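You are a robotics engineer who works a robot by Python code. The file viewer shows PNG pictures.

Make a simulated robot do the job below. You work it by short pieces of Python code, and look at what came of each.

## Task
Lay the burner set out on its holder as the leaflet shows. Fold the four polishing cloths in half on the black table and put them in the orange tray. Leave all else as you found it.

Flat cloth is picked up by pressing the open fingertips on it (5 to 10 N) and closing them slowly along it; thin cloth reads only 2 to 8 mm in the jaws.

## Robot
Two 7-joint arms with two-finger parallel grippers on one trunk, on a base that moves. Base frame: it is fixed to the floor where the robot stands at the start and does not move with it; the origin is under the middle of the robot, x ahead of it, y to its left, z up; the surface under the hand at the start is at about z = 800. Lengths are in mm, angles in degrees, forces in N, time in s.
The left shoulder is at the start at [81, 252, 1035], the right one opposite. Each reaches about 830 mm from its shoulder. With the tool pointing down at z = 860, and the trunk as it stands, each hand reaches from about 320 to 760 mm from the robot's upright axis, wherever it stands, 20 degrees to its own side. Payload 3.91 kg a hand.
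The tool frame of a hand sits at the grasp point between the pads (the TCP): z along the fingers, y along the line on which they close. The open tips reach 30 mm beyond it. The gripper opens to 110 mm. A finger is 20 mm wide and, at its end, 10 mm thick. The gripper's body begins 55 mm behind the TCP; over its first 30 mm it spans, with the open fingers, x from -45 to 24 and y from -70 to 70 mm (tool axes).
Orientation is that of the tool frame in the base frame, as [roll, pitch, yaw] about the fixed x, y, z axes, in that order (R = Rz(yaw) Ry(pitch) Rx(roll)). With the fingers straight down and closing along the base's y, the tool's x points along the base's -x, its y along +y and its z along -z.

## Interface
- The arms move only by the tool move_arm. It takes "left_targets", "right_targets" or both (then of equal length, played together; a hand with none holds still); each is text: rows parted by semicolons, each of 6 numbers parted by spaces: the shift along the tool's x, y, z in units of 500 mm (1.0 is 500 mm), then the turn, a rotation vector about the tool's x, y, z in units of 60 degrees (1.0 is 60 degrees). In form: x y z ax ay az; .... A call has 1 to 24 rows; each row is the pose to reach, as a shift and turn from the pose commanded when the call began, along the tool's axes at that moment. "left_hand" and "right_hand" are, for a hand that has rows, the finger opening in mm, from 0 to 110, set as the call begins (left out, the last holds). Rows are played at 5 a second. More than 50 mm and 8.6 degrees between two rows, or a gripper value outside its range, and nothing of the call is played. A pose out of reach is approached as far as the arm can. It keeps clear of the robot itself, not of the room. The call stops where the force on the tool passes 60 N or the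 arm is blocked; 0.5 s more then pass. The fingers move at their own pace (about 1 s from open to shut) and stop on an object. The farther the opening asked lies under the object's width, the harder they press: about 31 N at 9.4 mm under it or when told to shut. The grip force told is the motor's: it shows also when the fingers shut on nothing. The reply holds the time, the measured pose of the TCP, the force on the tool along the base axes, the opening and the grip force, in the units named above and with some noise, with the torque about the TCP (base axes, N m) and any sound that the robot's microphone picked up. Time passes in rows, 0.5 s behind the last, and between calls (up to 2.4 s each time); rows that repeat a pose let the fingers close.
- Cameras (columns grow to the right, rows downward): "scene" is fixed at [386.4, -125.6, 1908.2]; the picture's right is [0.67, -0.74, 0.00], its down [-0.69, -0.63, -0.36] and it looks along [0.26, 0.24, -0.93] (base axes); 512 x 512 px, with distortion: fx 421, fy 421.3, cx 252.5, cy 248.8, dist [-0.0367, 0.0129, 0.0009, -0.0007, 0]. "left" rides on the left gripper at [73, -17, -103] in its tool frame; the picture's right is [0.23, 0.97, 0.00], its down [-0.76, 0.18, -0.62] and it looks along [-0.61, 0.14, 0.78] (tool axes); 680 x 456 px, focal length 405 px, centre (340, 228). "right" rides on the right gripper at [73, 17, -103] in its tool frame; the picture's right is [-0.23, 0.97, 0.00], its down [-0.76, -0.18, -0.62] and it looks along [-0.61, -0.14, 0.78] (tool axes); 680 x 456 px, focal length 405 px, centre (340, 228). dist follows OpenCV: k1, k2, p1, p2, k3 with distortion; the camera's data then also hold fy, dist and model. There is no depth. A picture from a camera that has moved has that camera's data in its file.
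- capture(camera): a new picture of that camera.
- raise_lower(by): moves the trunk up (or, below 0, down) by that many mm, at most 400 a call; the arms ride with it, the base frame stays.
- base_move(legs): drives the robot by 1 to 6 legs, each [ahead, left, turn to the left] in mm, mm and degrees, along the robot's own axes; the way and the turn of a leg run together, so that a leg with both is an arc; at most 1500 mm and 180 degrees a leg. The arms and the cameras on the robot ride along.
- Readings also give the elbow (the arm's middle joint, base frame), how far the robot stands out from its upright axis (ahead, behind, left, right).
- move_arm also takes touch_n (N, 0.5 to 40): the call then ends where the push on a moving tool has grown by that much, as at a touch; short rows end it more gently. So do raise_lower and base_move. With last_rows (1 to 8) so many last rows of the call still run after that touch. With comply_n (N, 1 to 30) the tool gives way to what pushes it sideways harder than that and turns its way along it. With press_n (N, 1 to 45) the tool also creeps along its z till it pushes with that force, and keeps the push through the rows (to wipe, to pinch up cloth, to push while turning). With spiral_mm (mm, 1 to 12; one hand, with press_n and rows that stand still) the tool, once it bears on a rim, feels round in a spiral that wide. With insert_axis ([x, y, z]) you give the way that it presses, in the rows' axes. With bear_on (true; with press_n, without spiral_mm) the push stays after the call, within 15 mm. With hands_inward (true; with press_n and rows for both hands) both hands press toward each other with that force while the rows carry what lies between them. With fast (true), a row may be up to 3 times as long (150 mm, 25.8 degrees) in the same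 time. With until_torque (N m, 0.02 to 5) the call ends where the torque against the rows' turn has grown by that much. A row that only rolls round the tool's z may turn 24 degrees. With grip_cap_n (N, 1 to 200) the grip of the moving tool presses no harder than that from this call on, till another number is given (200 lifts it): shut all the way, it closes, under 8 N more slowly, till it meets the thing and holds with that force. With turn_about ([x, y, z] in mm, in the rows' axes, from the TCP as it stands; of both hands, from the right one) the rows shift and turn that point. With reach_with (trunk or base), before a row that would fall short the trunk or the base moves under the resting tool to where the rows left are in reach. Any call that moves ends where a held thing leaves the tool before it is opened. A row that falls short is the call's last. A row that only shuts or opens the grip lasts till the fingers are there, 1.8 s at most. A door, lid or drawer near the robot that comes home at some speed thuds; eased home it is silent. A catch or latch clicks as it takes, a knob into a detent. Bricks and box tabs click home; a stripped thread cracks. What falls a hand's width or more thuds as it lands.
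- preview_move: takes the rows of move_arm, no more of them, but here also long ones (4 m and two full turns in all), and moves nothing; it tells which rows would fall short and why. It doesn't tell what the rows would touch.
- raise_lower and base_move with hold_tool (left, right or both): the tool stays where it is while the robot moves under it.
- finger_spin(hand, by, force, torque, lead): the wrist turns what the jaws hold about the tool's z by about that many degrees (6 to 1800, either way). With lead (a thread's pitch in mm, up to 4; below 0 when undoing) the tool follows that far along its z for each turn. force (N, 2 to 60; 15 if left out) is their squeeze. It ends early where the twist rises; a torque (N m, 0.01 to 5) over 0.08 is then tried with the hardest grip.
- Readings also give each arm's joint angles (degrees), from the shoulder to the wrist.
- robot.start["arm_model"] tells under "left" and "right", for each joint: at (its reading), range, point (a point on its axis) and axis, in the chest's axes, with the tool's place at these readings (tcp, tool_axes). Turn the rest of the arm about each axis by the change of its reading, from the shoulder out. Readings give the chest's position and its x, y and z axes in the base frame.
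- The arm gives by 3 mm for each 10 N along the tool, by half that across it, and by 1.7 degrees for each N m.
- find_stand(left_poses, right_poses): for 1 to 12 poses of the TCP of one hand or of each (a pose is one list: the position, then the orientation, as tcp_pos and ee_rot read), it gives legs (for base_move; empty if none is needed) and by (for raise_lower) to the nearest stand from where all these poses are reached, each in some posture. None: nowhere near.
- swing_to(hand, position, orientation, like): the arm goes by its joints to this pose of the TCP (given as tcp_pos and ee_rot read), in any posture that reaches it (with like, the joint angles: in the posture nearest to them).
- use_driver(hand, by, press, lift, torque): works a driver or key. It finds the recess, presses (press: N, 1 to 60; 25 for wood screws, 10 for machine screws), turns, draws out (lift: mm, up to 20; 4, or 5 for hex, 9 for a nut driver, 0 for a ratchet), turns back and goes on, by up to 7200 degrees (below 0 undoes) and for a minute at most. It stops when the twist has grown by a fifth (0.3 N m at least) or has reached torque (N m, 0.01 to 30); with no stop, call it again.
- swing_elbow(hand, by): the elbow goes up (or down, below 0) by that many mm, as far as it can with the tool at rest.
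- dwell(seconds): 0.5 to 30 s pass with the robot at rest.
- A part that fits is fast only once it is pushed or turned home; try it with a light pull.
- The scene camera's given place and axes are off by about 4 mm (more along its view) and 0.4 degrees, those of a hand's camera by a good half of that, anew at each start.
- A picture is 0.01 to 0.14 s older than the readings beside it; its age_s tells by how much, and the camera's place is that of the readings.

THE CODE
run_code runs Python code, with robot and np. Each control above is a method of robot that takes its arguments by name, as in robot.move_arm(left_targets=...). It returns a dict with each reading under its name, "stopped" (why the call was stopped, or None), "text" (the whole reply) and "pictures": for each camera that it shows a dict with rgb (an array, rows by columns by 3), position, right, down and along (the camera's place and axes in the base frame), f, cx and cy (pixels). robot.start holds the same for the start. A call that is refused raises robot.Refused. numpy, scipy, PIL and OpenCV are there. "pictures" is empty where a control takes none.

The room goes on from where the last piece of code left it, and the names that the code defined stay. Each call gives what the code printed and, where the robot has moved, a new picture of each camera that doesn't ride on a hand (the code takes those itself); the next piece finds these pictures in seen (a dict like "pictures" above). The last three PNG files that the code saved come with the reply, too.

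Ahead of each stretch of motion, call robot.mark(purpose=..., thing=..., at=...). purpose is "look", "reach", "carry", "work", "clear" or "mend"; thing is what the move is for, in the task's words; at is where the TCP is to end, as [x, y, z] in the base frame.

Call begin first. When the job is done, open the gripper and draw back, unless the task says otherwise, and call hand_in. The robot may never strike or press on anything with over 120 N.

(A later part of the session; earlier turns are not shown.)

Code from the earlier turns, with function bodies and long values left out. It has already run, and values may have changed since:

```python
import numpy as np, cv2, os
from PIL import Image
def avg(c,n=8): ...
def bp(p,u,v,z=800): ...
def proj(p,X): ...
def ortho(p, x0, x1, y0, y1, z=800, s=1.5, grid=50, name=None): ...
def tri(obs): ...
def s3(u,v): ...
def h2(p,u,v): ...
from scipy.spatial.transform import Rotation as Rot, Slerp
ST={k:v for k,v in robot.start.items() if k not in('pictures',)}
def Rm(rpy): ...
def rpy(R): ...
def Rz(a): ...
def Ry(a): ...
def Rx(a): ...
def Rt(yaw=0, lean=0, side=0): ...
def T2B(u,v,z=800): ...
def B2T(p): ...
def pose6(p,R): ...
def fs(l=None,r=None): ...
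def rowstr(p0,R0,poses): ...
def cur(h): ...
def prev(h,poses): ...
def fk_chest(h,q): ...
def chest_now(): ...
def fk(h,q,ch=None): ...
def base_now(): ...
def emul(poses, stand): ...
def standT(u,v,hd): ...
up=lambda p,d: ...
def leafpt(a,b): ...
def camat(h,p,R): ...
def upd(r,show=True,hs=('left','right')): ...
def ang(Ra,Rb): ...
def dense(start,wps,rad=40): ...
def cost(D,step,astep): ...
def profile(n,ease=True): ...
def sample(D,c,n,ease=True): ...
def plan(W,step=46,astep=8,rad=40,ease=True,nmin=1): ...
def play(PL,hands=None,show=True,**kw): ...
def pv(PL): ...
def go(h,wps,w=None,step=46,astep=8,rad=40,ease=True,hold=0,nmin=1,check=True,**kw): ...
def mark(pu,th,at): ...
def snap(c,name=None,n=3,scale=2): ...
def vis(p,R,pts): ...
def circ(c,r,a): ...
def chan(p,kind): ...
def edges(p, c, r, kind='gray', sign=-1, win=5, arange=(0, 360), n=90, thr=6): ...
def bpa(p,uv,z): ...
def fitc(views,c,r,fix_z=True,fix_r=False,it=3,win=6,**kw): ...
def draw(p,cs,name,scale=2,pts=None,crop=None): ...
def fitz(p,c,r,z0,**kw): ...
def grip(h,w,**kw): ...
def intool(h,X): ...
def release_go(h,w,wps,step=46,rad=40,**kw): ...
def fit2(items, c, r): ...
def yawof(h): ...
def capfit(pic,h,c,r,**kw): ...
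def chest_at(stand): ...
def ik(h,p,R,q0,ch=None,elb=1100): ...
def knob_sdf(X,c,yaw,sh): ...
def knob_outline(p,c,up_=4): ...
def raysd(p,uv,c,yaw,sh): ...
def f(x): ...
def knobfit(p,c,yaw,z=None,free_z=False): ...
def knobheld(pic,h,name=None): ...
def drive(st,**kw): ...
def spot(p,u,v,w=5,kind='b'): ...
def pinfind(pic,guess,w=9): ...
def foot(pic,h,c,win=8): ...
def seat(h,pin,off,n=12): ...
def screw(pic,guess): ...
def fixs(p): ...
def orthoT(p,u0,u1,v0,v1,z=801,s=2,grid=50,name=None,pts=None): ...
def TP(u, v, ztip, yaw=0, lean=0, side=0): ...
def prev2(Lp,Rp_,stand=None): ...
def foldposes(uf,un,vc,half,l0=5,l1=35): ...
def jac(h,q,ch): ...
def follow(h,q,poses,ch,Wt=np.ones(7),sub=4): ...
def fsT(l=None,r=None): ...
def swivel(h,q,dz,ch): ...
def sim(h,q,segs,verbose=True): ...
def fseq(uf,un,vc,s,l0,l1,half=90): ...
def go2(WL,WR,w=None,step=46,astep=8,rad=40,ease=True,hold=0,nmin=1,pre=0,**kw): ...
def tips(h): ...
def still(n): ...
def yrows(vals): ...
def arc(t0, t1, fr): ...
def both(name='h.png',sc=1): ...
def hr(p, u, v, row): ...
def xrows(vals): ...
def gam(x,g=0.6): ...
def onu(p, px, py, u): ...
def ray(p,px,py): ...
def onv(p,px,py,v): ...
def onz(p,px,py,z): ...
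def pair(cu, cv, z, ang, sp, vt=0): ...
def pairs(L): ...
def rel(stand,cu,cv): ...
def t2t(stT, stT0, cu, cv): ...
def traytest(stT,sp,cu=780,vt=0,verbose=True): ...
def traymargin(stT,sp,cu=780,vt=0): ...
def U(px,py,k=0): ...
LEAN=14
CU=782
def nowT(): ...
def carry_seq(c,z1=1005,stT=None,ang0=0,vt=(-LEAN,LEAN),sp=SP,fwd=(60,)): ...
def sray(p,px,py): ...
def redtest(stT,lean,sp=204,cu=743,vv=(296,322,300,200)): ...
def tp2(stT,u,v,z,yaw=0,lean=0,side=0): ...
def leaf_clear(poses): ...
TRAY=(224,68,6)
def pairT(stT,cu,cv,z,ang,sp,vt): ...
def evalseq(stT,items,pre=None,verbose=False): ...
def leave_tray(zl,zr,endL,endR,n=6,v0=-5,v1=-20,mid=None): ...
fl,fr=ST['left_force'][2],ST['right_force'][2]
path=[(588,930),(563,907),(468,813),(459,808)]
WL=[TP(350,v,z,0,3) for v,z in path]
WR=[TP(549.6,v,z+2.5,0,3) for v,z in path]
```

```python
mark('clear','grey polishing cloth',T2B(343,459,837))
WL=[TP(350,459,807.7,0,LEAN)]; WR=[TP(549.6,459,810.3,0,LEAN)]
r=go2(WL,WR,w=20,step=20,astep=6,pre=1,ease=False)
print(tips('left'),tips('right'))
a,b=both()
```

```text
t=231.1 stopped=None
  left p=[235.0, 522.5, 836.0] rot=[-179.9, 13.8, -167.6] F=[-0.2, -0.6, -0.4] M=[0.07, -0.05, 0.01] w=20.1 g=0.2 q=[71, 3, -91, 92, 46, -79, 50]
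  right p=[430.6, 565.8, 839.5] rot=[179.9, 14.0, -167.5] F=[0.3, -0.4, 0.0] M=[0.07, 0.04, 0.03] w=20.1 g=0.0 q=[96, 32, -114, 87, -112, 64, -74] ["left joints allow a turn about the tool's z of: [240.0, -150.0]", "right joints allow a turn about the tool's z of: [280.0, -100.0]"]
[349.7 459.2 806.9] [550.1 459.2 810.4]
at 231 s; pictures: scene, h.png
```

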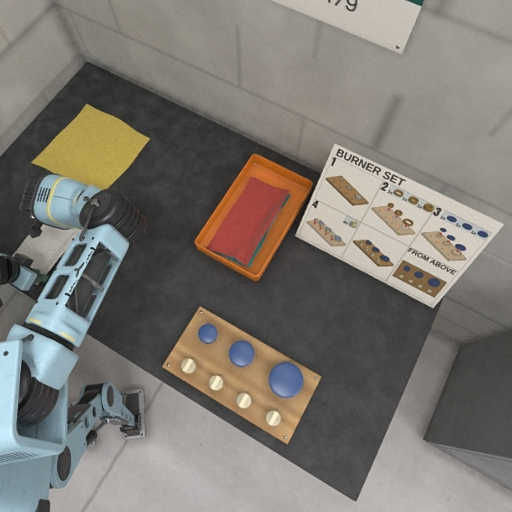

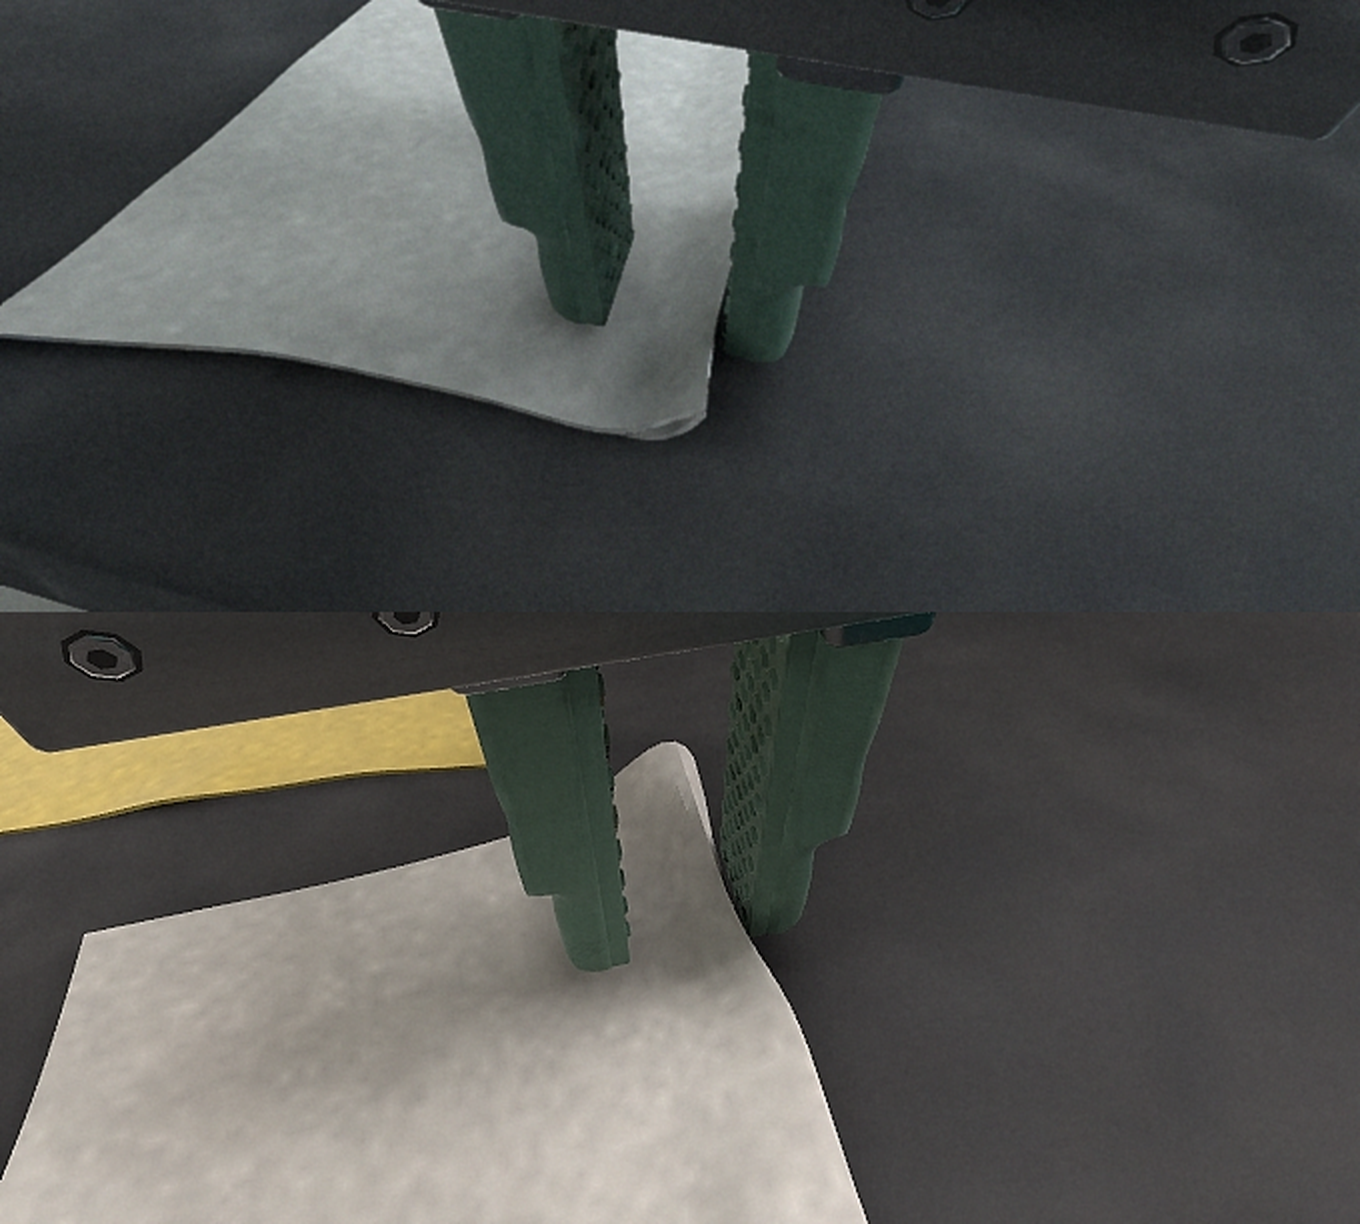

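```python
mark('reach','grey polishing cloth',T2B(343,462,835))
PL={'left':[TP(350,460.5,805.5,0,LEAN),TP(350,462,805.5,0,LEAN)],'right':[TP(550,460.5,808.5,0,LEAN),TP(550,462,808.5,0,LEAN)]}
r=play(PL,{'left':0,'right':0},grip_cap_n=30)
print(tips('left'),tips('right'))
a,b=both()
seq=[(450,510,865,90,200,(-LEAN,LEAN)),(450,570,945,92,200,(-LEAN,LEAN))]
e=pairT(TRAY,CU+1,112,992,90,200,(-LEAN,LEAN)); print(e)
for s_ in (0.5,1): seq.append(tuple(x+(y-x)*s_ for x,y in zip(seq[1][:5],e[:5]))+(e[5],))
WL,WR=pairs(seq); WR=[(p+[0,0,3],R) for p,R in WR]
PL=plan({'left':WL,'right':WR},32,7,30,True,1); print(len(PL['left']),pv(PL))
print([round(np.linalg.norm((l[0]+l[1]@[0,0,30])-(r[0]+r[1]@[0,0,30]))) for l,r in zip(PL['left'],PL['right'])])
print([B2T(x[1]).round().tolist() for x in follow('left',np.array(ST['left_joint angles']),WL,chest_now())])
```

```text
t=232.1 stopped=None
  left p=[234.2, 524.6, 835.6] rot=[179.9, 14.2, -167.6] F=[0.0, -0.7, 0.3] M=[0.02, -0.08, 0.0] w=1.9 g=31.1 q=[71, 4, -92, 92, 46, -79, 50]
  right p=[429.9, 567.8, 838.0] rot=[-180.0, 14.1, -167.5] F=[0.0, -2.2, 3.6] M=[0.02, -0.01, -0.02] w=1.9 g=30.4 q=[96, 32, -114, 86, -112, 64, -74] ["left joints allow a turn about the tool's z of: [250.0, -150.0]", "right joints allow a turn about the tool's z of: [280.0, -100.0]"]
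[349.6 461.5 806.5] [549.9 461.3 808.9]
(np.float64(435.64810522841657), np.float64(644.0426537001991), 992, np.float64(124.6), 200, (-14, 14))
12 every row is in reach
[200, 200, 200, 200, 200, 199, 198, 198, 198, 198, 199, 200]
[[65.0, 714.0, 1079.0], [52.0, 750.0, 1122.0], [59.0, 748.0, 1129.0], [71.0, 741.0, 1138.0]]
at 232 s; pictures: scene, h.png
```

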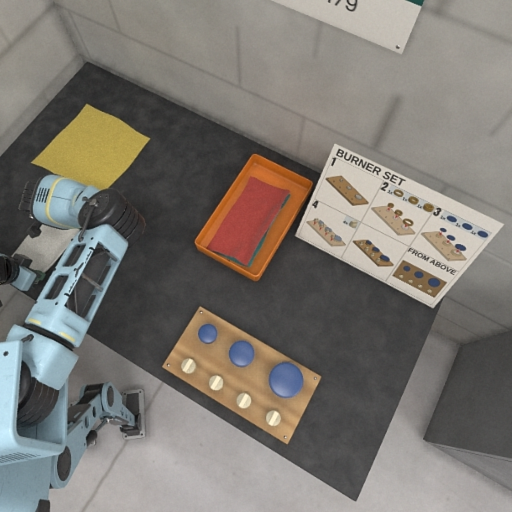

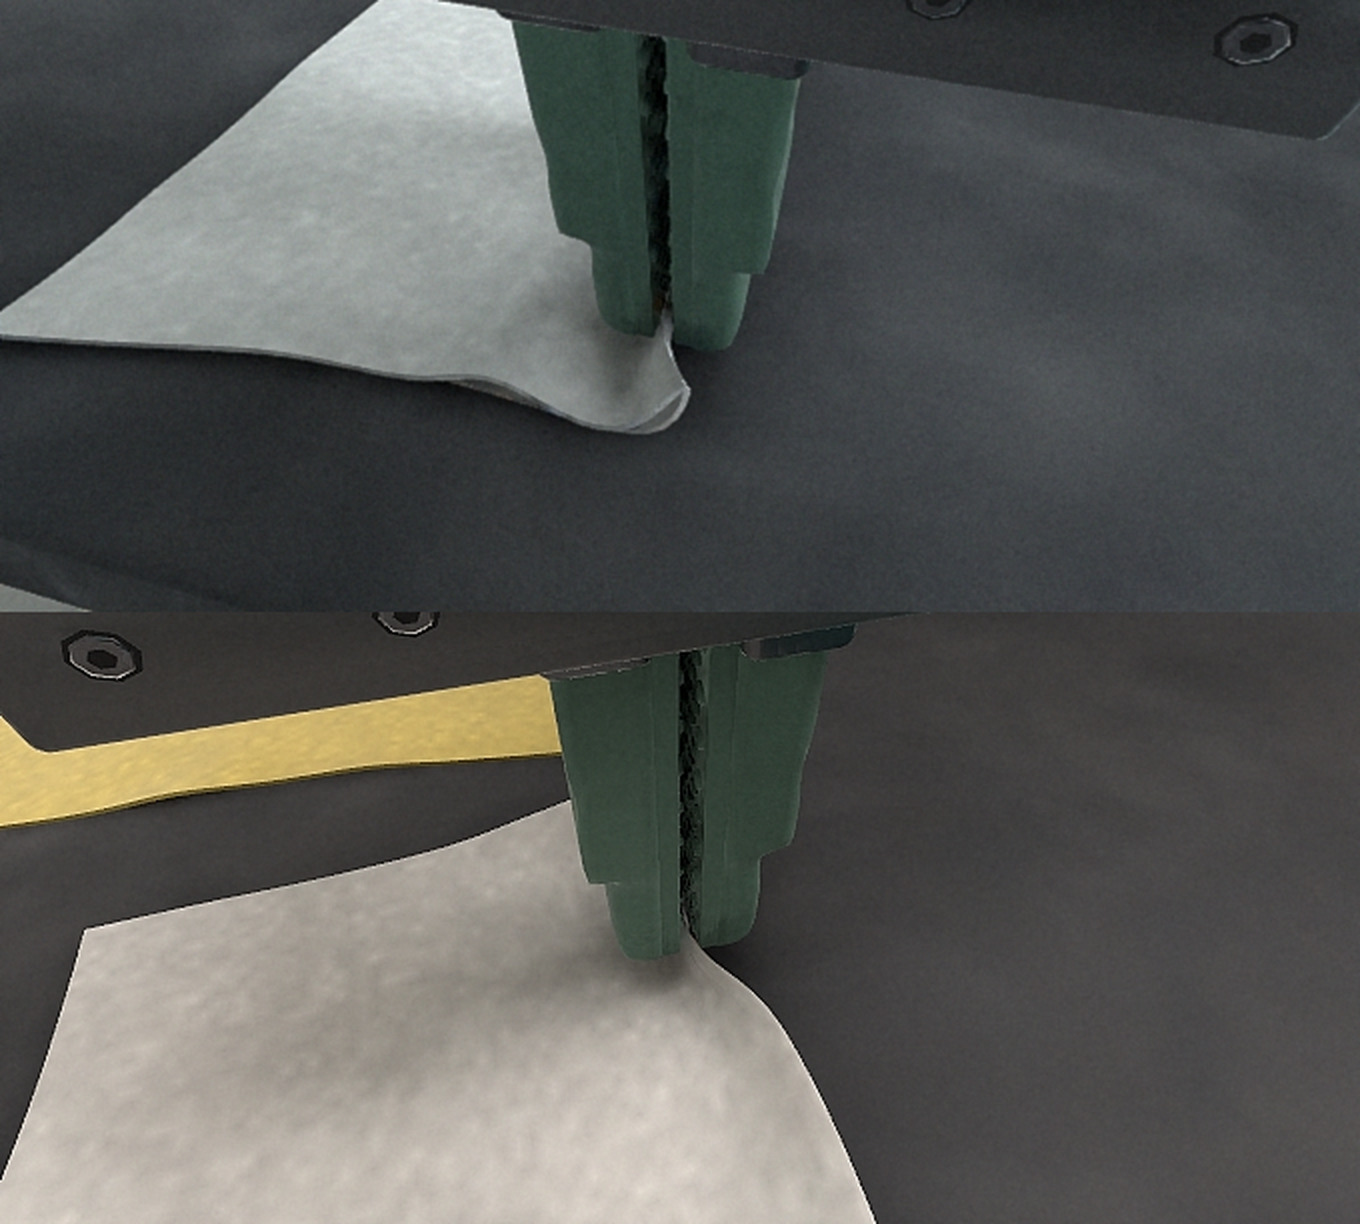

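```python
mark('carry','grey polishing cloth',T2B(676,-4,852))
r=play(PL)
print(tips('left'),tips('right'))
a,b=both('h0.png')
def sat(p): 
    x=p['rgb'][::-1,::-1][345:375,325:350].reshape(-1,3); return np.percentile(x.mean(1),80)
print(sat(a),sat(b))
```

```text
t=235.0 stopped=None
  left p=[213.9, 645.2, 1020.6] rot=[179.9, 13.9, -133.1] F=[0.6, 0.4, -0.1] M=[0.03, -0.01, -0.03] w=1.9 g=31.4 q=[87, 12, -74, 100, 61, -101, 74]
  right p=[350.0, 792.9, 1022.4] rot=[179.9, 13.6, -132.9] F=[-0.4, -0.9, 0.0] M=[0.03, 0.05, -0.02] w=1.9 g=30.5 q=[105, -4, -99, 37, -92, 76, -132] ["left joints allow a turn about the tool's z of: [250.0, -110.0]", "right joints allow a turn about the tool's z of: [300.0, -40.0]"]
[354.4 587.7 991.5] [519.1 702.4 993.2]
121.06666666666668 117.33333333333333
at 235 s; pictures: scene, h0.png
```

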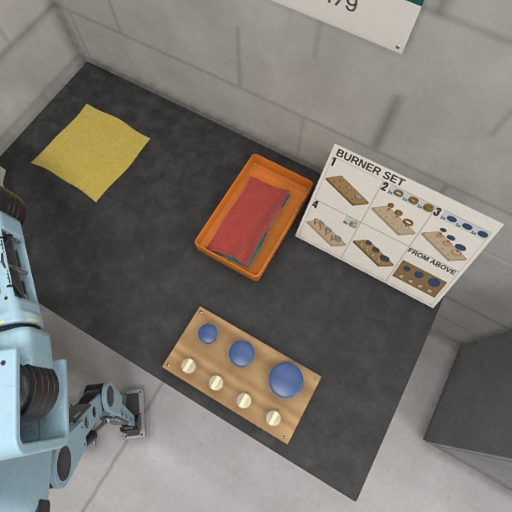

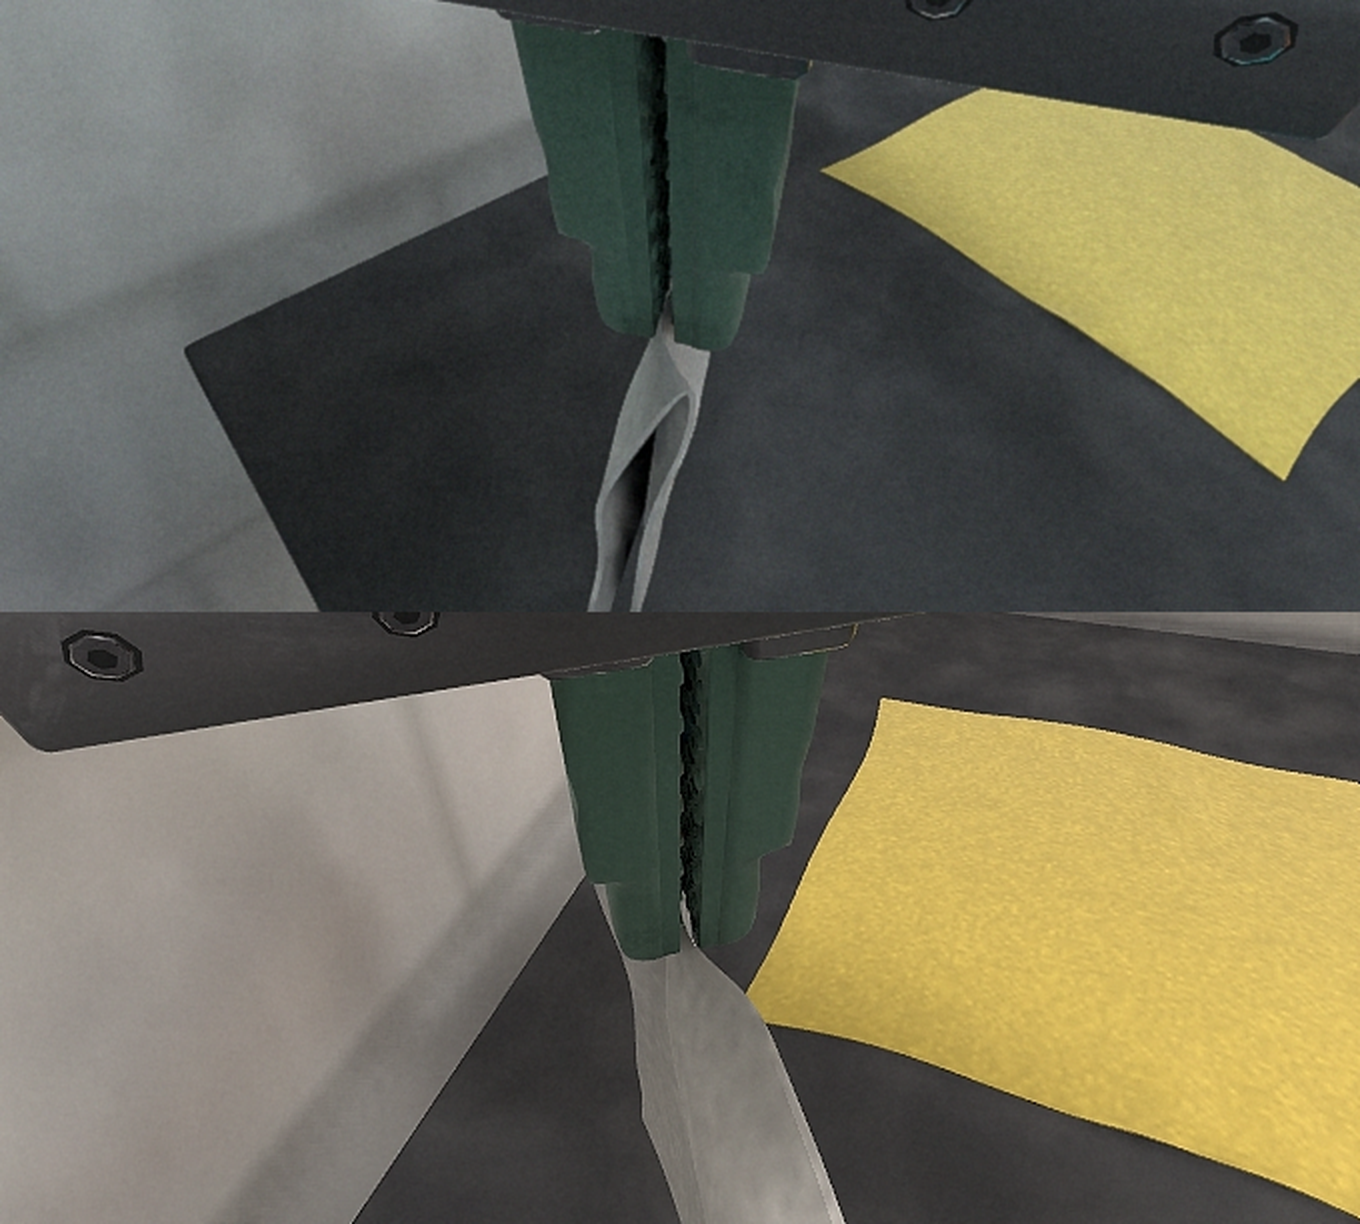

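```python
sy=snap('scene',None,n=4); orthoT(sy,580,920,420,780,z=801,s=2.5,name='y.png')
r=drive(standT(*TRAY))
print(tips('left'),tips('right'),nowT())
a,b=both()
```

```text
t=239.4 stopped=None
  left p=[637.9, 247.4, 1020.5] rot=[179.9, 13.9, -168.2] F=[0.5, -0.1, -0.3] M=[0.03, -0.03, 0.03] w=1.9 g=31.2 q=[87, 12, -74, 100, 61, -101, 74]
  right p=[834.2, 289.7, 1022.3] rot=[179.9, 13.6, -168.0] F=[-0.7, -0.3, 0.3] M=[0.02, 0.02, 0.04] w=1.9 g=31.4 q=[105, -4, -99, 37, -92, 76, -132] 
base [208.2 112.7  18.2] [227.7  65.    0. ] chest [213.0, 113.4, 1236.0] out [680.0, 280.0, 360.0, 310.0]
[683.5 103.4 991.4] [884.2 102.3 993.1] (np.float64(227.7), np.float64(65.0), np.float64(5.699999999999999))
at 240 s; pictures: scene, y.png, h.png
```

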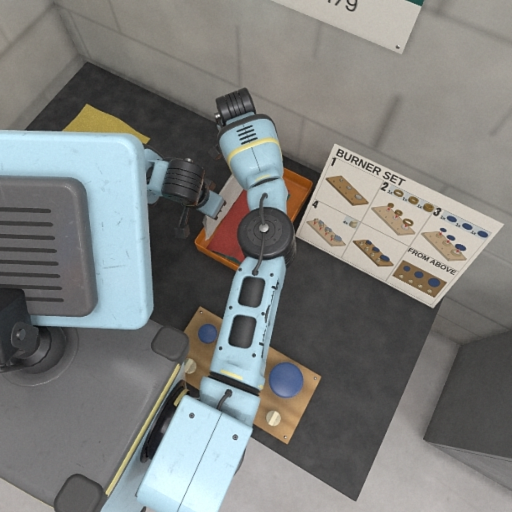

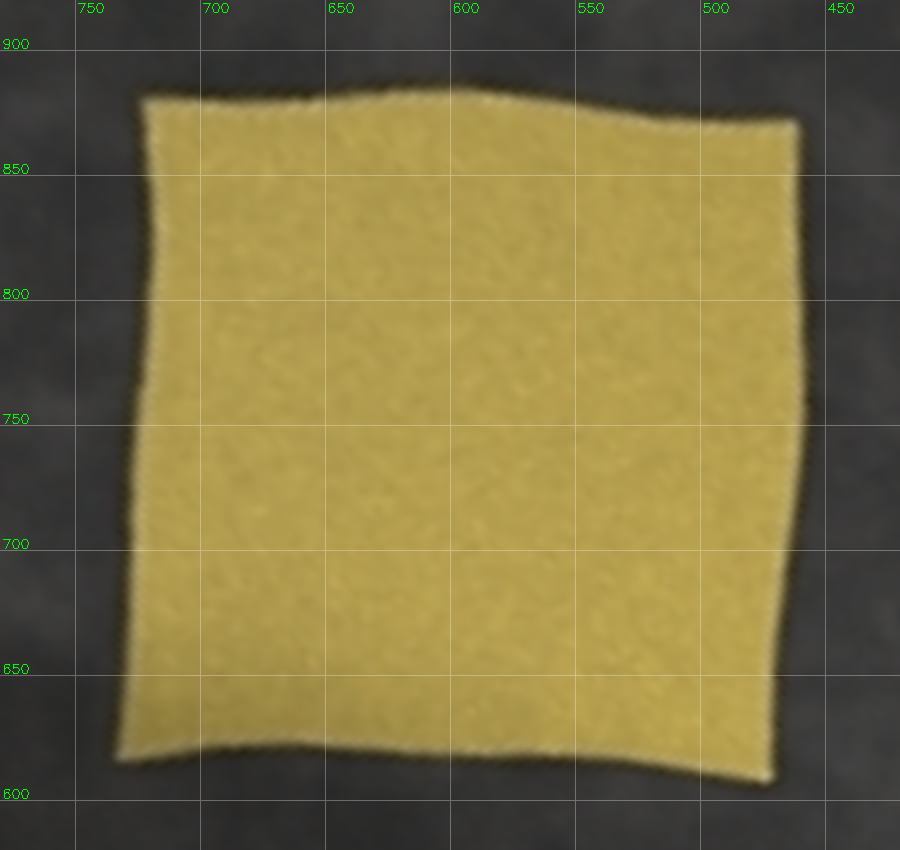

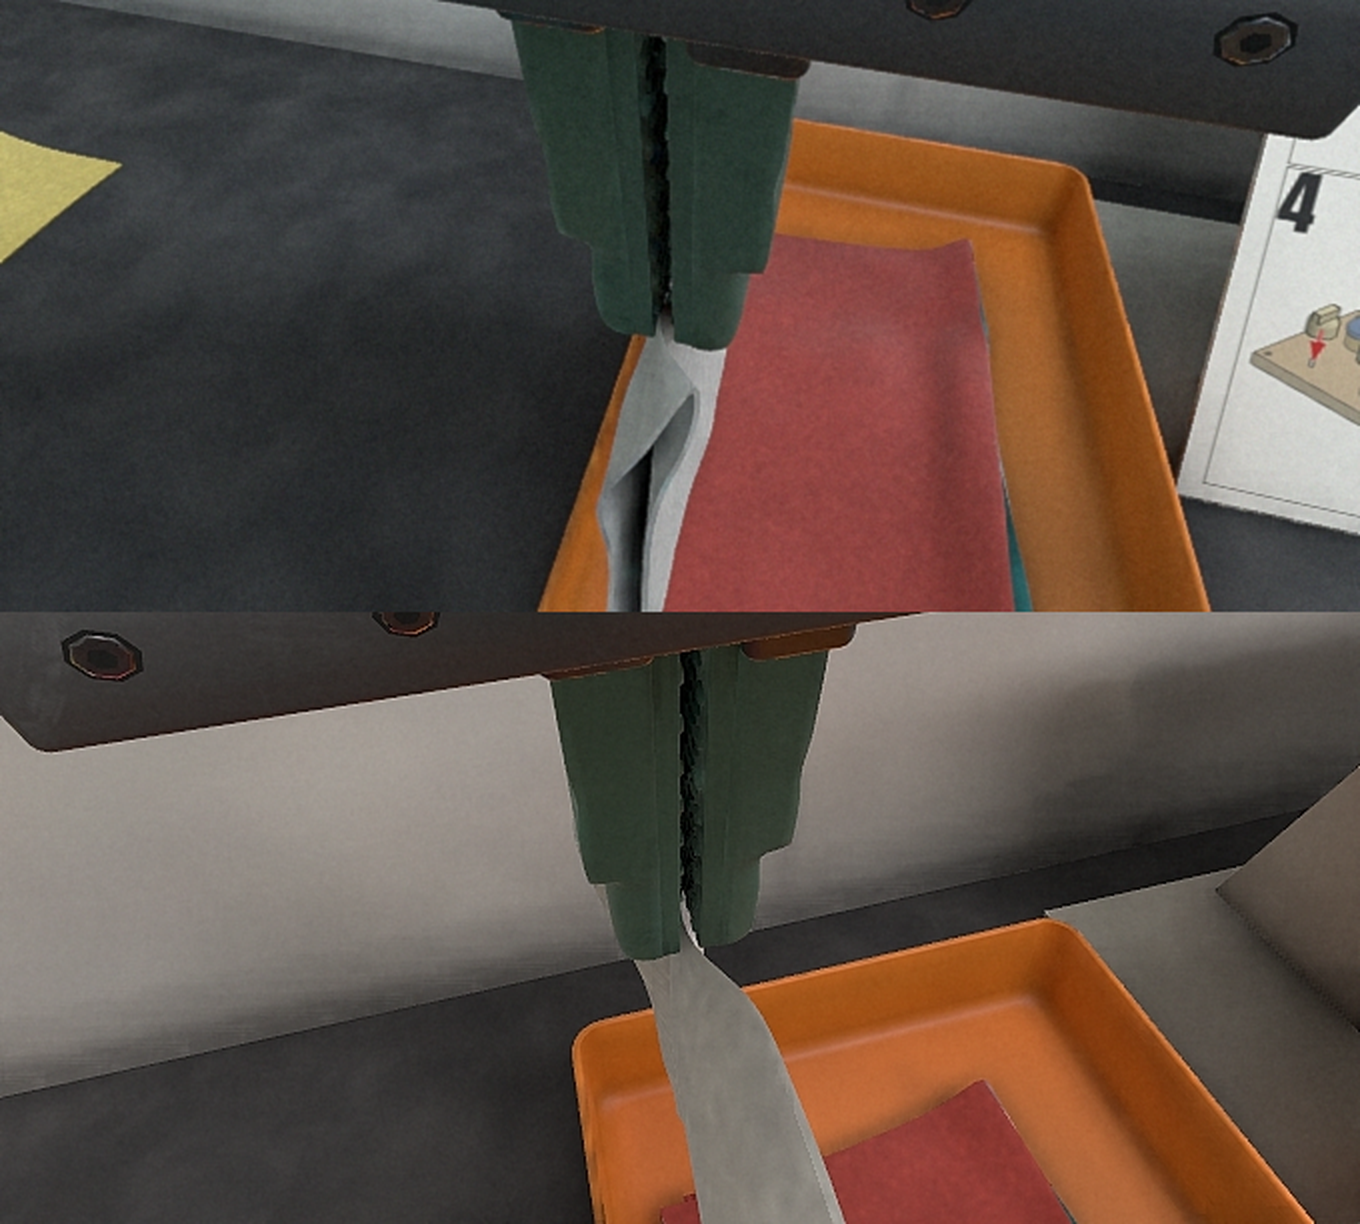

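```python
path=[(112,952),(102,927),(4,830),(-4,822.5)]
WL=[TP(CU-98.5,v,z,0,LEAN) for v,z in path]; WR=[TP(CU+102,v,z+3,0,LEAN) for v,z in path]
print(leaf_clear(WR))
r=go2(WL,WR,step=24,rad=22)
print(tips('left'),tips('right'))
a,b=both()
qL0=np.array(ST['left_joint angles']); qR0=np.array(ST['right_joint angles'])
for st in ((203,345,14),(205,335,13),(200,350,15)):
    vt=(8,-8)
    evalseq(st,[(750,593,880,-1,196,vt),(750,593,802,-1,196,vt),(750,593,900,-1,196,vt),(735,550,950,5,196,vt),(715,535,908,8,196,vt),(600,520,808,8,196,vt),(600,520,808,8,196,(-14,14))],verbose=(st==(203,345,14)))
```

```text
16.0
t=244.5 stopped=None
  left p=[660.7, 143.1, 851.4] rot=[-180.0, 14.0, -167.6] F=[0.1, -0.4, -0.4] M=[0.08, -0.05, 0.04] w=1.9 g=30.8 q=[74, -6, -86, 73, 45, -83, 74]
  right p=[856.8, 185.3, 854.3] rot=[-179.8, 14.1, -167.3] F=[-0.2, -0.2, 0.2] M=[0.05, 0.03, 0.05] w=1.9 g=31.2 q=[91, 9, -105, 45, -99, 59, -132] ["left joints allow a turn about the tool's z of: [260.0, -120.0]", "right joints allow a turn about the tool's z of: [310.0, -40.0]"]
[683.3  -3.3 822.3] [883.9  -4.6 825.2]
(203, 345, 14) (8, -8) elbow v [739. 703. 744. 757. 764. 808. 849.] L q4min 37 q6min -92 q2min 10| R q4min 40 q5min -105 q2min -3 every row is in reach
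    [ 90.  17. -87.  51.  73. -83. -69.] [ 458.  739. 1153.] [ 94.   2. -98.  53. -90.  70. -24.]
    [ 84.  11. -88.  37.  71. -75. -75.] [ 461.  703. 1116.] [  86.   -3. -100.   40.  -91.   64.  -30.]
    [ 92.  18. -87.  53.  73. -85. -69.] [ 457.  744. 1163.] [ 96.   3. -98.  55. -89.  71. -23.]
    [ 95.  20. -85.  67.  75. -93. -53.] [ 454.  757. 1182.] [101.  12. -96.  69. -87.  75. -25.]
    [ 91.  22. -87.  73.  73. -91. -44.] [ 445.  764. 1159.] [ 98.  15. -98.  73. -90.  71. -26.]
    [ 80.  32. -93.  96.  63. -84. -28.] [ 391.  808. 1106.] [  89.   18. -107.   93. -106.   62.   -5.]
    [ 74.  43. -85.  97.  76. -67. -43.] [ 340.  849. 1100.] [  92.    3. -111.   79. -100.   81.   -3.]
(205, 335, 13) (8, -8) elbow v [741. 708. 746. 758. 765. 807. 846.] L q4min 41 q6min -93 q2min 14| R q4min 34 q5min -105 q2min -8 every row is in reach
(200, 350, 15) (8, -8) elbow v [731. 690. 737. 752. 760. 807. 848.] L q4min 31 q6min -92 q2min 6| R q4min 43 q5min -106 q2min 0 every row is in reach
at 244 s; pictures: scene, h.png
```

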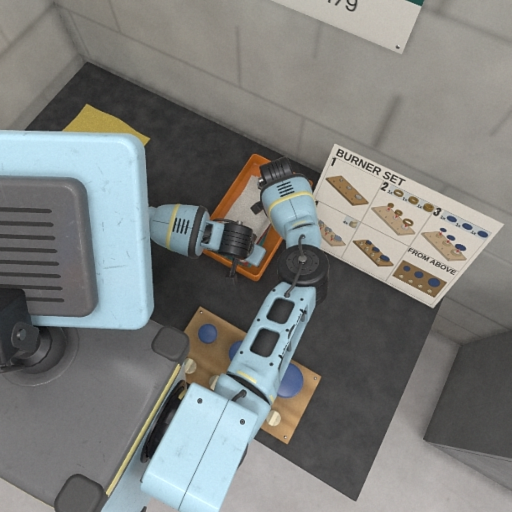

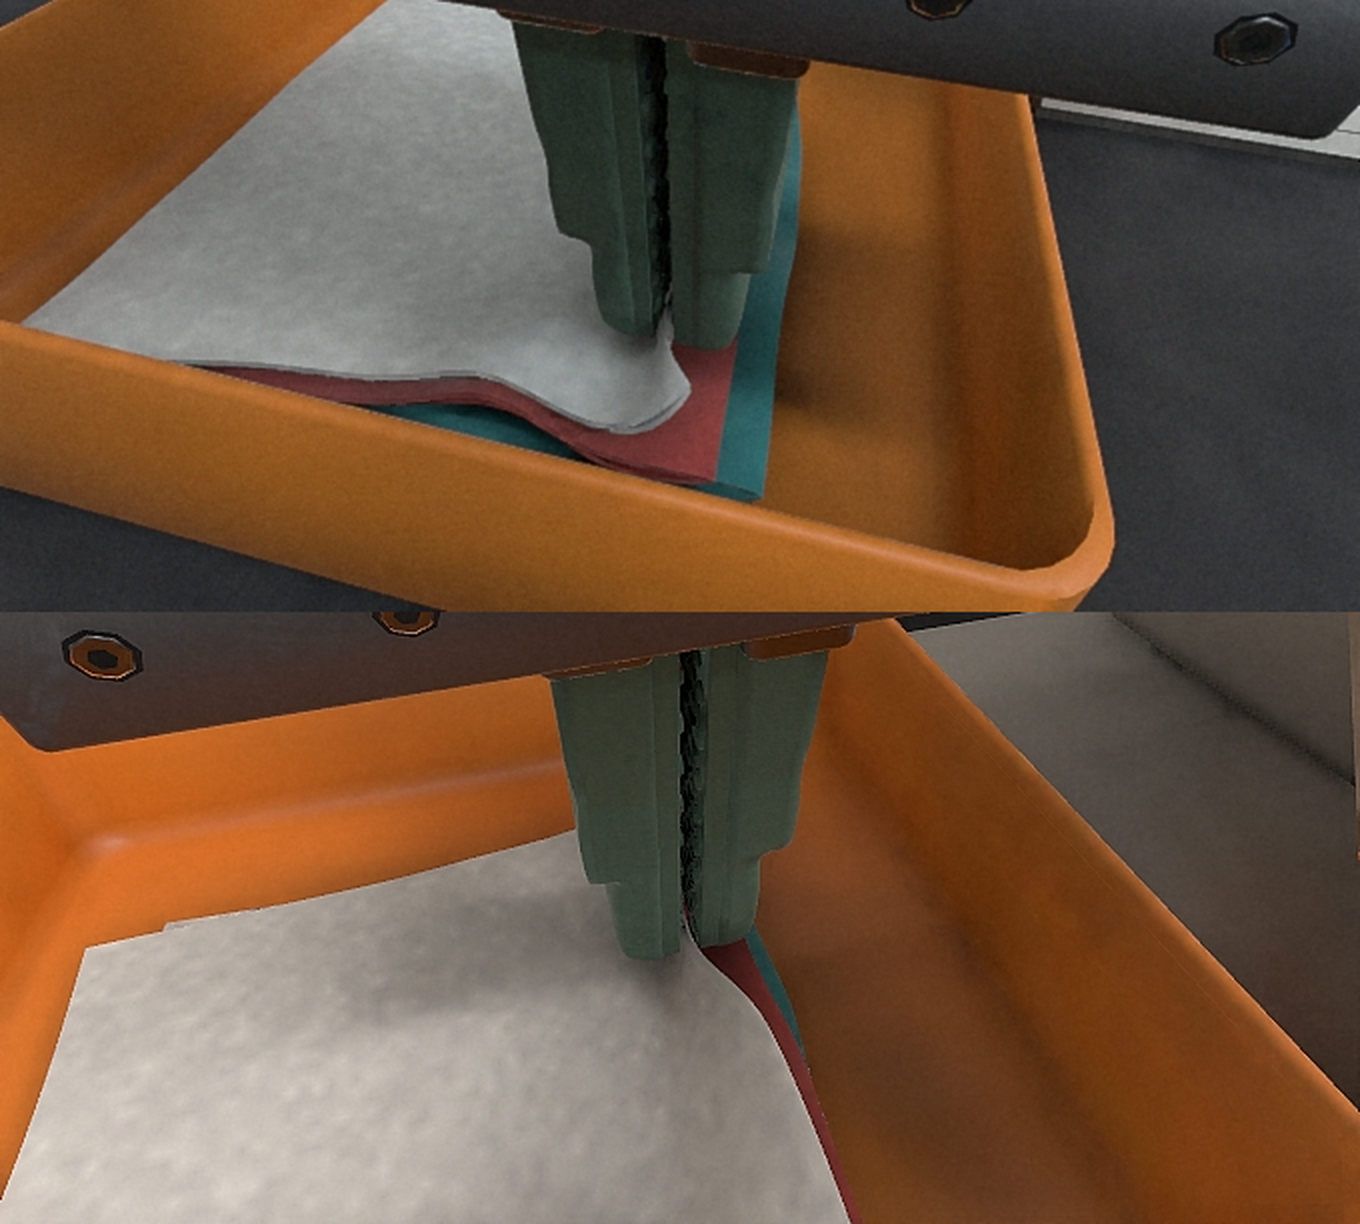

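```python
b=snap('right',None,n=6); a=snap('left',None,n=4)
B=b['rgb'][::-1,::-1]
Image.fromarray(B[280:360,20:160]).resize((1400,800),Image.BICUBIC).save('z.png')
for z in (812,816,820): print(z,onz(b,*U(85,948,1),z),onz(b,*U(165,928,1),z),onz(b,*U(2,1190,1),z),onz(a,*U(25,320),z),onz(a,*U(375,2),z))
```

```text
812 [913.  111.7 812. ] [914.4  96.8 812. ] [862.3 107.1 812. ] [650.8 110.  812. ] [780.6 113.  812. ]
816 [908.7 108.5 816. ] [910.1  94.  816. ] [859.7 104.  816. ] [648.4 105.6 816. ] [773.9 108.5 816. ]
820 [904.3 105.2 820. ] [905.7  91.3 820. ] [857.  100.8 820. ] [646.1 101.3 820. ] [767.3 104.1 820. ]
at 244 s; pictures: z.png
```

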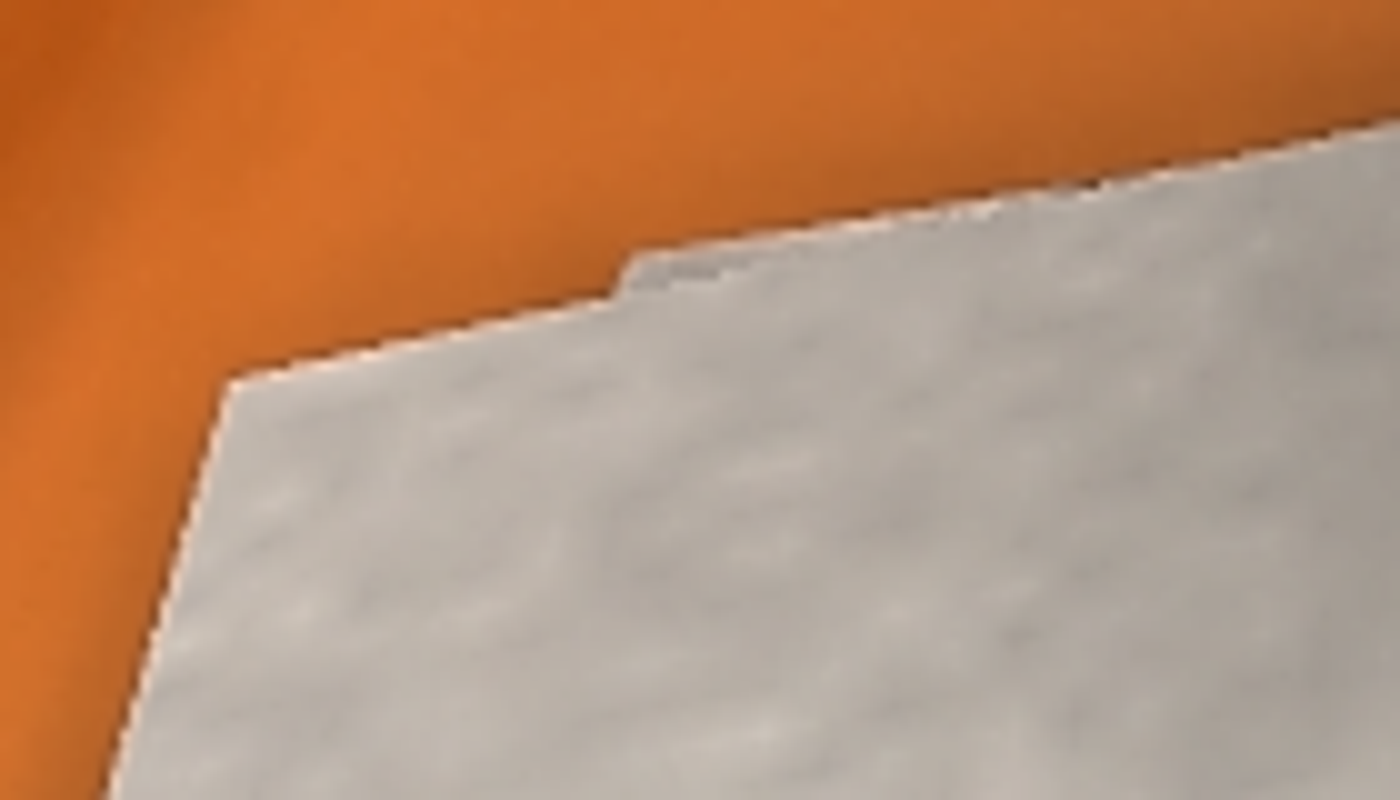

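```python
YEL=(203,345,14); vt=(8,-8)
def ydrag(c,ang,d,z): 
    e=Rz(ang)@[-1,0,0]; return (c[0]+e[0]*d,c[1]+e[1]*d,z,ang,196,vt)
for c,ang in (((700,450),60),((720,460),45)):
    items=[(750,593,880,-1,196,vt),(750,593,802,-1,196,vt),(750,593,900,-1,196,vt),(745,580,950,3,196,vt),((745+c[0])/2,(580+c[1])/2,955,ang/2,196,vt),ydrag(c,ang,0,945),ydrag(c,ang,28,907),ydrag(c,ang,132,808),ydrag(c,ang,132,808)[:5]+((-14,14),),ydrag(c,ang,25,945)[:5]+((-14,14),)]
    evalseq(YEL,items,verbose=True)
```

```text
(203, 345, 14) (8, -8) elbow v [739. 703. 744. 758. 766. 732. 717. 649. 708. 783.] L q4min 37 q6min -101 q2min 2| R q4min 40 q5min -116 q2min -3 every row is in reach
    [ 90.  17. -87.  51.  73. -83. -69.] [ 458.  739. 1153.] [ 94.   2. -98.  53. -90.  70. -24.]
    [ 84.  11. -88.  37.  71. -75. -75.] [ 461.  703. 1116.] [  86.   -3. -100.   40.  -91.   64.  -30.]
    [ 92.  18. -87.  53.  73. -85. -69.] [ 457.  744. 1163.] [ 96.   3. -98.  55. -89.  71. -23.]
    [ 96.  21. -85.  61.  75. -92. -60.] [ 454.  758. 1185.] [101.   6. -96.  61. -87.  76. -25.]
    [ 93.  22. -83.  81.  77. -99. -16.] [ 447.  766. 1173.] [100.  12. -94.  60. -84.  80. -59.]
    [  88.   16.  -81.   91.   79. -102.   30.] [ 459.  732. 1145.] [ 99.  11. -94.  53. -83.  84. -95.]
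    [ 85.  14. -83.  91.  75. -99.  32.] [ 458.  717. 1124.] [ 96.  17. -95.  61. -85.  80. -92.]
    [ 75.   2. -92.  86.  66. -91.  41.] [ 451.  649. 1066.] [  88.   32. -100.   80.  -93.   69.  -88.]
    [ 72.  13. -94. 105.  46. -78.  51.] [ 425.  708. 1052.] [  92.   29. -109.   93. -117.   71.  -63.]
    [ 86.  26. -82. 112.  65. -85.  40.] [ 426.  783. 1136.] [ 103.   16. -101.   77. -103.   83.  -73.]
(203, 345, 14) (8, -8) elbow v [739. 703. 744. 758. 758. 733. 727. 688. 757. 799.] L q4min 37 q6min -100 q2min 9| R q4min 40 q5min -114 q2min -3 every row is in reach
    [ 90.  17. -87.  51.  73. -83. -69.] [ 458.  739. 1153.] [ 94.   2. -98.  53. -90.  70. -24.]
    [ 84.  11. -88.  37.  71. -75. -75.] [ 461.  703. 1116.] [  86.   -3. -100.   40.  -91.   64.  -30.]
    [ 92.  18. -87.  53.  73. -85. -69.] [ 457.  744. 1163.] [ 96.   3. -98.  55. -89.  71. -23.]
    [ 96.  21. -85.  61.  75. -92. -60.] [ 454.  758. 1185.] [101.   6. -96.  61. -87.  76. -25.]
    [ 94.  21. -84.  75.  76. -97. -28.] [ 453.  758. 1177.] [101.  13. -94.  62. -85.  78. -50.]
    [  91.   16.  -82.   83.   77. -100.    7.] [ 461.  733. 1157.] [ 99.  15. -94.  57. -83.  82. -79.]
    [ 87.  15. -84.  86.  75. -98.  11.] [ 458.  727. 1135.] [ 96.  20. -96.  66. -86.  77. -76.]
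    [ 76.   9. -92.  90.  65. -91.  24.] [ 445.  688. 1073.] [  88.   34. -102.   87.  -95.   66.  -67.]
    [ 71.  23. -91. 107.  50. -74.  28.] [ 402.  757. 1058.] [  92.   26. -110.   93. -114.   75.  -45.]
    [ 86.  30. -80. 105.  71. -81.  15.] [ 415.  799. 1140.] [ 103.   15. -101.   74. -100.   85.  -60.]
at 244 s; pictures: scene
```

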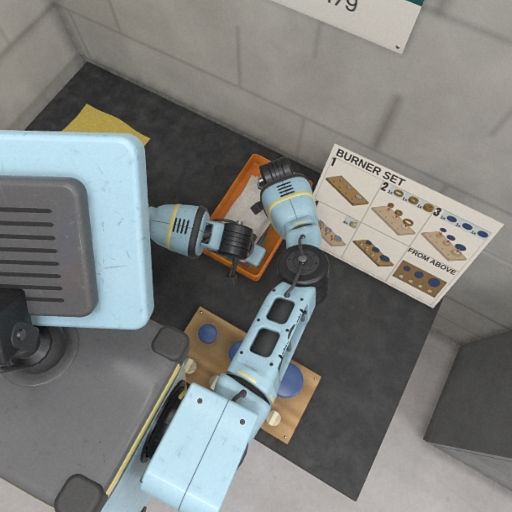

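```python
e=pairT(YEL,750,593,900,-1,196,(8,-8)); x0=(CU,5,895,86,200,(-11,11)); print(e)
seq=[x0]+[tuple(x+(y-x)*s_ for x,y in zip(x0[:5],e[:5]))+(tuple(np.array(x0[5])+(np.array(e[5])-x0[5])*s_),) for s_ in (0.2,0.4,0.6,0.8,1)]
EL,ER=pairs(seq)
PL=leave_tray(822,825,EL,ER,n=19,v0=-4,v1=-20)
print(len(PL['left']),leaf_clear(PL['right']),pv(PL))
print([round(np.linalg.norm((l[0]+l[1]@[0,0,30])-(r[0]+r[1]@[0,0,30]))) for l,r in zip(PL['left'],PL['right'])])
print([B2T(p+R@[0,0,30]).round().tolist() for p,R in PL['right']])
def maxstep(P,h):
    P=[cur(h)]+P
    return max(np.linalg.norm(x[0]-y[0]) for x,y in zip(P,P[1:])),max(np.degrees(Rot.from_matrix(x[1].T@y[1]).magnitude()) for x,y in zip(P,P[1:]))
print(maxstep(PL['left'],'left'),maxstep(PL['right'],'right'))
```

```text
(np.float64(804.7709444689676), np.float64(231.23955374157208), 900, np.float64(-9.3), 196, (8, -8))
Traceback (most recent call last):
  File "code134", line 4, in <module>
    PL=leave_tray(822,825,EL,ER,n=19,v0=-4,v1=-20)
  File "code122", line 7, in leave_tray
    D=dense(first[-1],W,20); c=cost(D,40,7.5); PL[h]=first+sample(D,c,n,True)
                               ~~~~^^^^^^^^^^
  File "code7", line 31, in cost
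    return np.r_[0,np.cumsum([max(np.linalg.norm(D[i+1][0]-D[i][0])/step,ang(D[i][1],D[i+1][1])/astep)+1e-9 for i in range(len(D)-1)])]
                                                                         ~~~^^^^^^^^^^^^^^^^^^^
TypeError: 'int' object is not callable
at 244 s; pictures: none, as the robot has not moved
```

```python
def ang(A_,B_): return np.degrees(Rot.from_matrix(A_.T@B_).magnitude())
PL=leave_tray(822,825,EL,ER,n=19,v0=-4,v1=-20)
print(len(PL['left']),leaf_clear(PL['right']),pv(PL))
print([round(np.linalg.norm((l[0]+l[1]@[0,0,30])-(r[0]+r[1]@[0,0,30]))) for l,r in zip(PL['left'],PL['right'])])
print([B2T(p+R@[0,0,30]).round().tolist() for p,R in PL['right']])
print([B2T(p+R@[0,0,30]).round().tolist() for p,R in PL['left']])
def maxstep(P,h):
    P=[cur(h)]+P
    return max(np.linalg.norm(x[0]-y[0]) for x,y in zip(P,P[1:])),max(ang(x[1],y[1]) for x,y in zip(P,P[1:]))
print(maxstep(PL['left'],'left'),maxstep(PL['right'],'right'))
```

```text
23 12.5 every row is in reach
[201, 201, 201, 201, 201, 201, 199, 197, 197, 197, 196, 196, 196, 195, 195, 195, 194, 194, 195, 194, 194, 195, 196]
[[884.0, -5.0, 825.0], [884.0, -8.0, 825.0], [884.0, -14.0, 825.0], [884.0, -20.0, 826.0], [883.0, -17.0, 845.0], [881.0, -9.0, 878.0], [881.0, -1.0, 894.0], [880.0, 4.0, 895.0], [879.0, 8.0, 896.0], [877.0, 13.0, 896.0], [873.0, 18.0, 896.0], [868.0, 24.0, 897.0], [863.0, 30.0, 897.0], [857.0, 38.0, 897.0], [850.0, 46.0, 898.0], [842.0, 56.0, 898.0], [834.0, 66.0, 898.0], [826.0, 77.0, 899.0], [817.0, 89.0, 899.0], [808.0, 103.0, 899.0], [799.0, 118.0, 900.0], [792.0, 129.0, 900.0], [789.0, 134.0, 900.0]]
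[[683.0, -3.0, 822.0], [683.0, -8.0, 822.0], [683.0, -14.0, 822.0], [683.0, -20.0, 822.0], [682.0, -17.0, 842.0], [680.0, -8.0, 875.0], [683.0, 17.0, 894.0], [687.0, 43.0, 895.0], [691.0, 68.0, 896.0], [696.0, 92.0, 896.0], [703.0, 116.0, 896.0], [711.0, 140.0, 897.0], [719.0, 163.0, 897.0], [728.0, 185.0, 897.0], [738.0, 206.0, 898.0], [748.0, 226.0, 898.0], [760.0, 245.0, 898.0], [771.0, 264.0, 899.0], [783.0, 281.0, 899.0], [795.0, 296.0, 899.0], [807.0, 311.0, 900.0], [816.0, 322.0, 900.0], [821.0, 328.0, 900.0]]
(np.float64(33.42243835977796), np.float64(6.319513002952666)) (np.float64(33.21590385197755), np.float64(6.278069460510123))
at 244 s; pictures: scene
```

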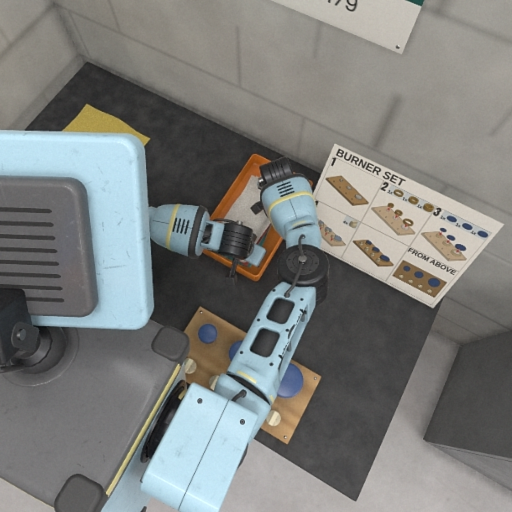

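```python
PL=leave_tray(822,825,EL,ER,n=16,v0=-4,v1=-20)
print(maxstep(PL['left'],'left'),maxstep(PL['right'],'right'),leaf_clear(PL['right']))
assert 'every row' in pv(PL) and maxstep(PL['left'],'left')[1]<8.4 and maxstep(PL['right'],'right')[1]<8.4
mark('clear','grey polishing cloth',PL['left'][-1][0])
r=play(PL,{'left':18,'right':18})
print(tips('left'),tips('right'),B2T(ST['left_elbow']),t2t(nowT(),YEL,*B2T(ST['left_elbow'])[:2]),ST['stands out'])
a,b=both()
```

```text
(np.float64(39.33492842476527), np.float64(7.604837681519302)) (np.float64(37.132403520558306), np.float64(7.554928590015125)) 12.5
t=249.1 stopped=None
  left p=[729.6, 494.2, 930.0] rot=[180.0, -7.7, 93.5] F=[0.0, -0.1, 0.1] M=[0.01, 0.0, 0.0] w=18.0 g=0.0 q=[92, 18, -86, 54, 73, -86, -68]
  right p=[741.4, 299.3, 930.2] rot=[180.0, -7.9, 93.2] F=[0.0, -0.3, -0.1] M=[0.06, 0.0, 0.01] w=18.0 g=0.0 q=[96, 2, -97, 55, -90, 72, -23] ["left joints allow a turn about the tool's z of: [100.0, -250.0]", "right joints allow a turn about the tool's z of: [190.0, -150.0]"]
[819.9 328.5 900.3] [789.3 135.8 900.5] [ 536.6  424.7 1161.1] (np.float64(456.71071950315445), np.float64(745.7219619751227)) [680.0, 280.0, 400.0, 310.0]
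at 249 s; pictures: scene, h.png
```

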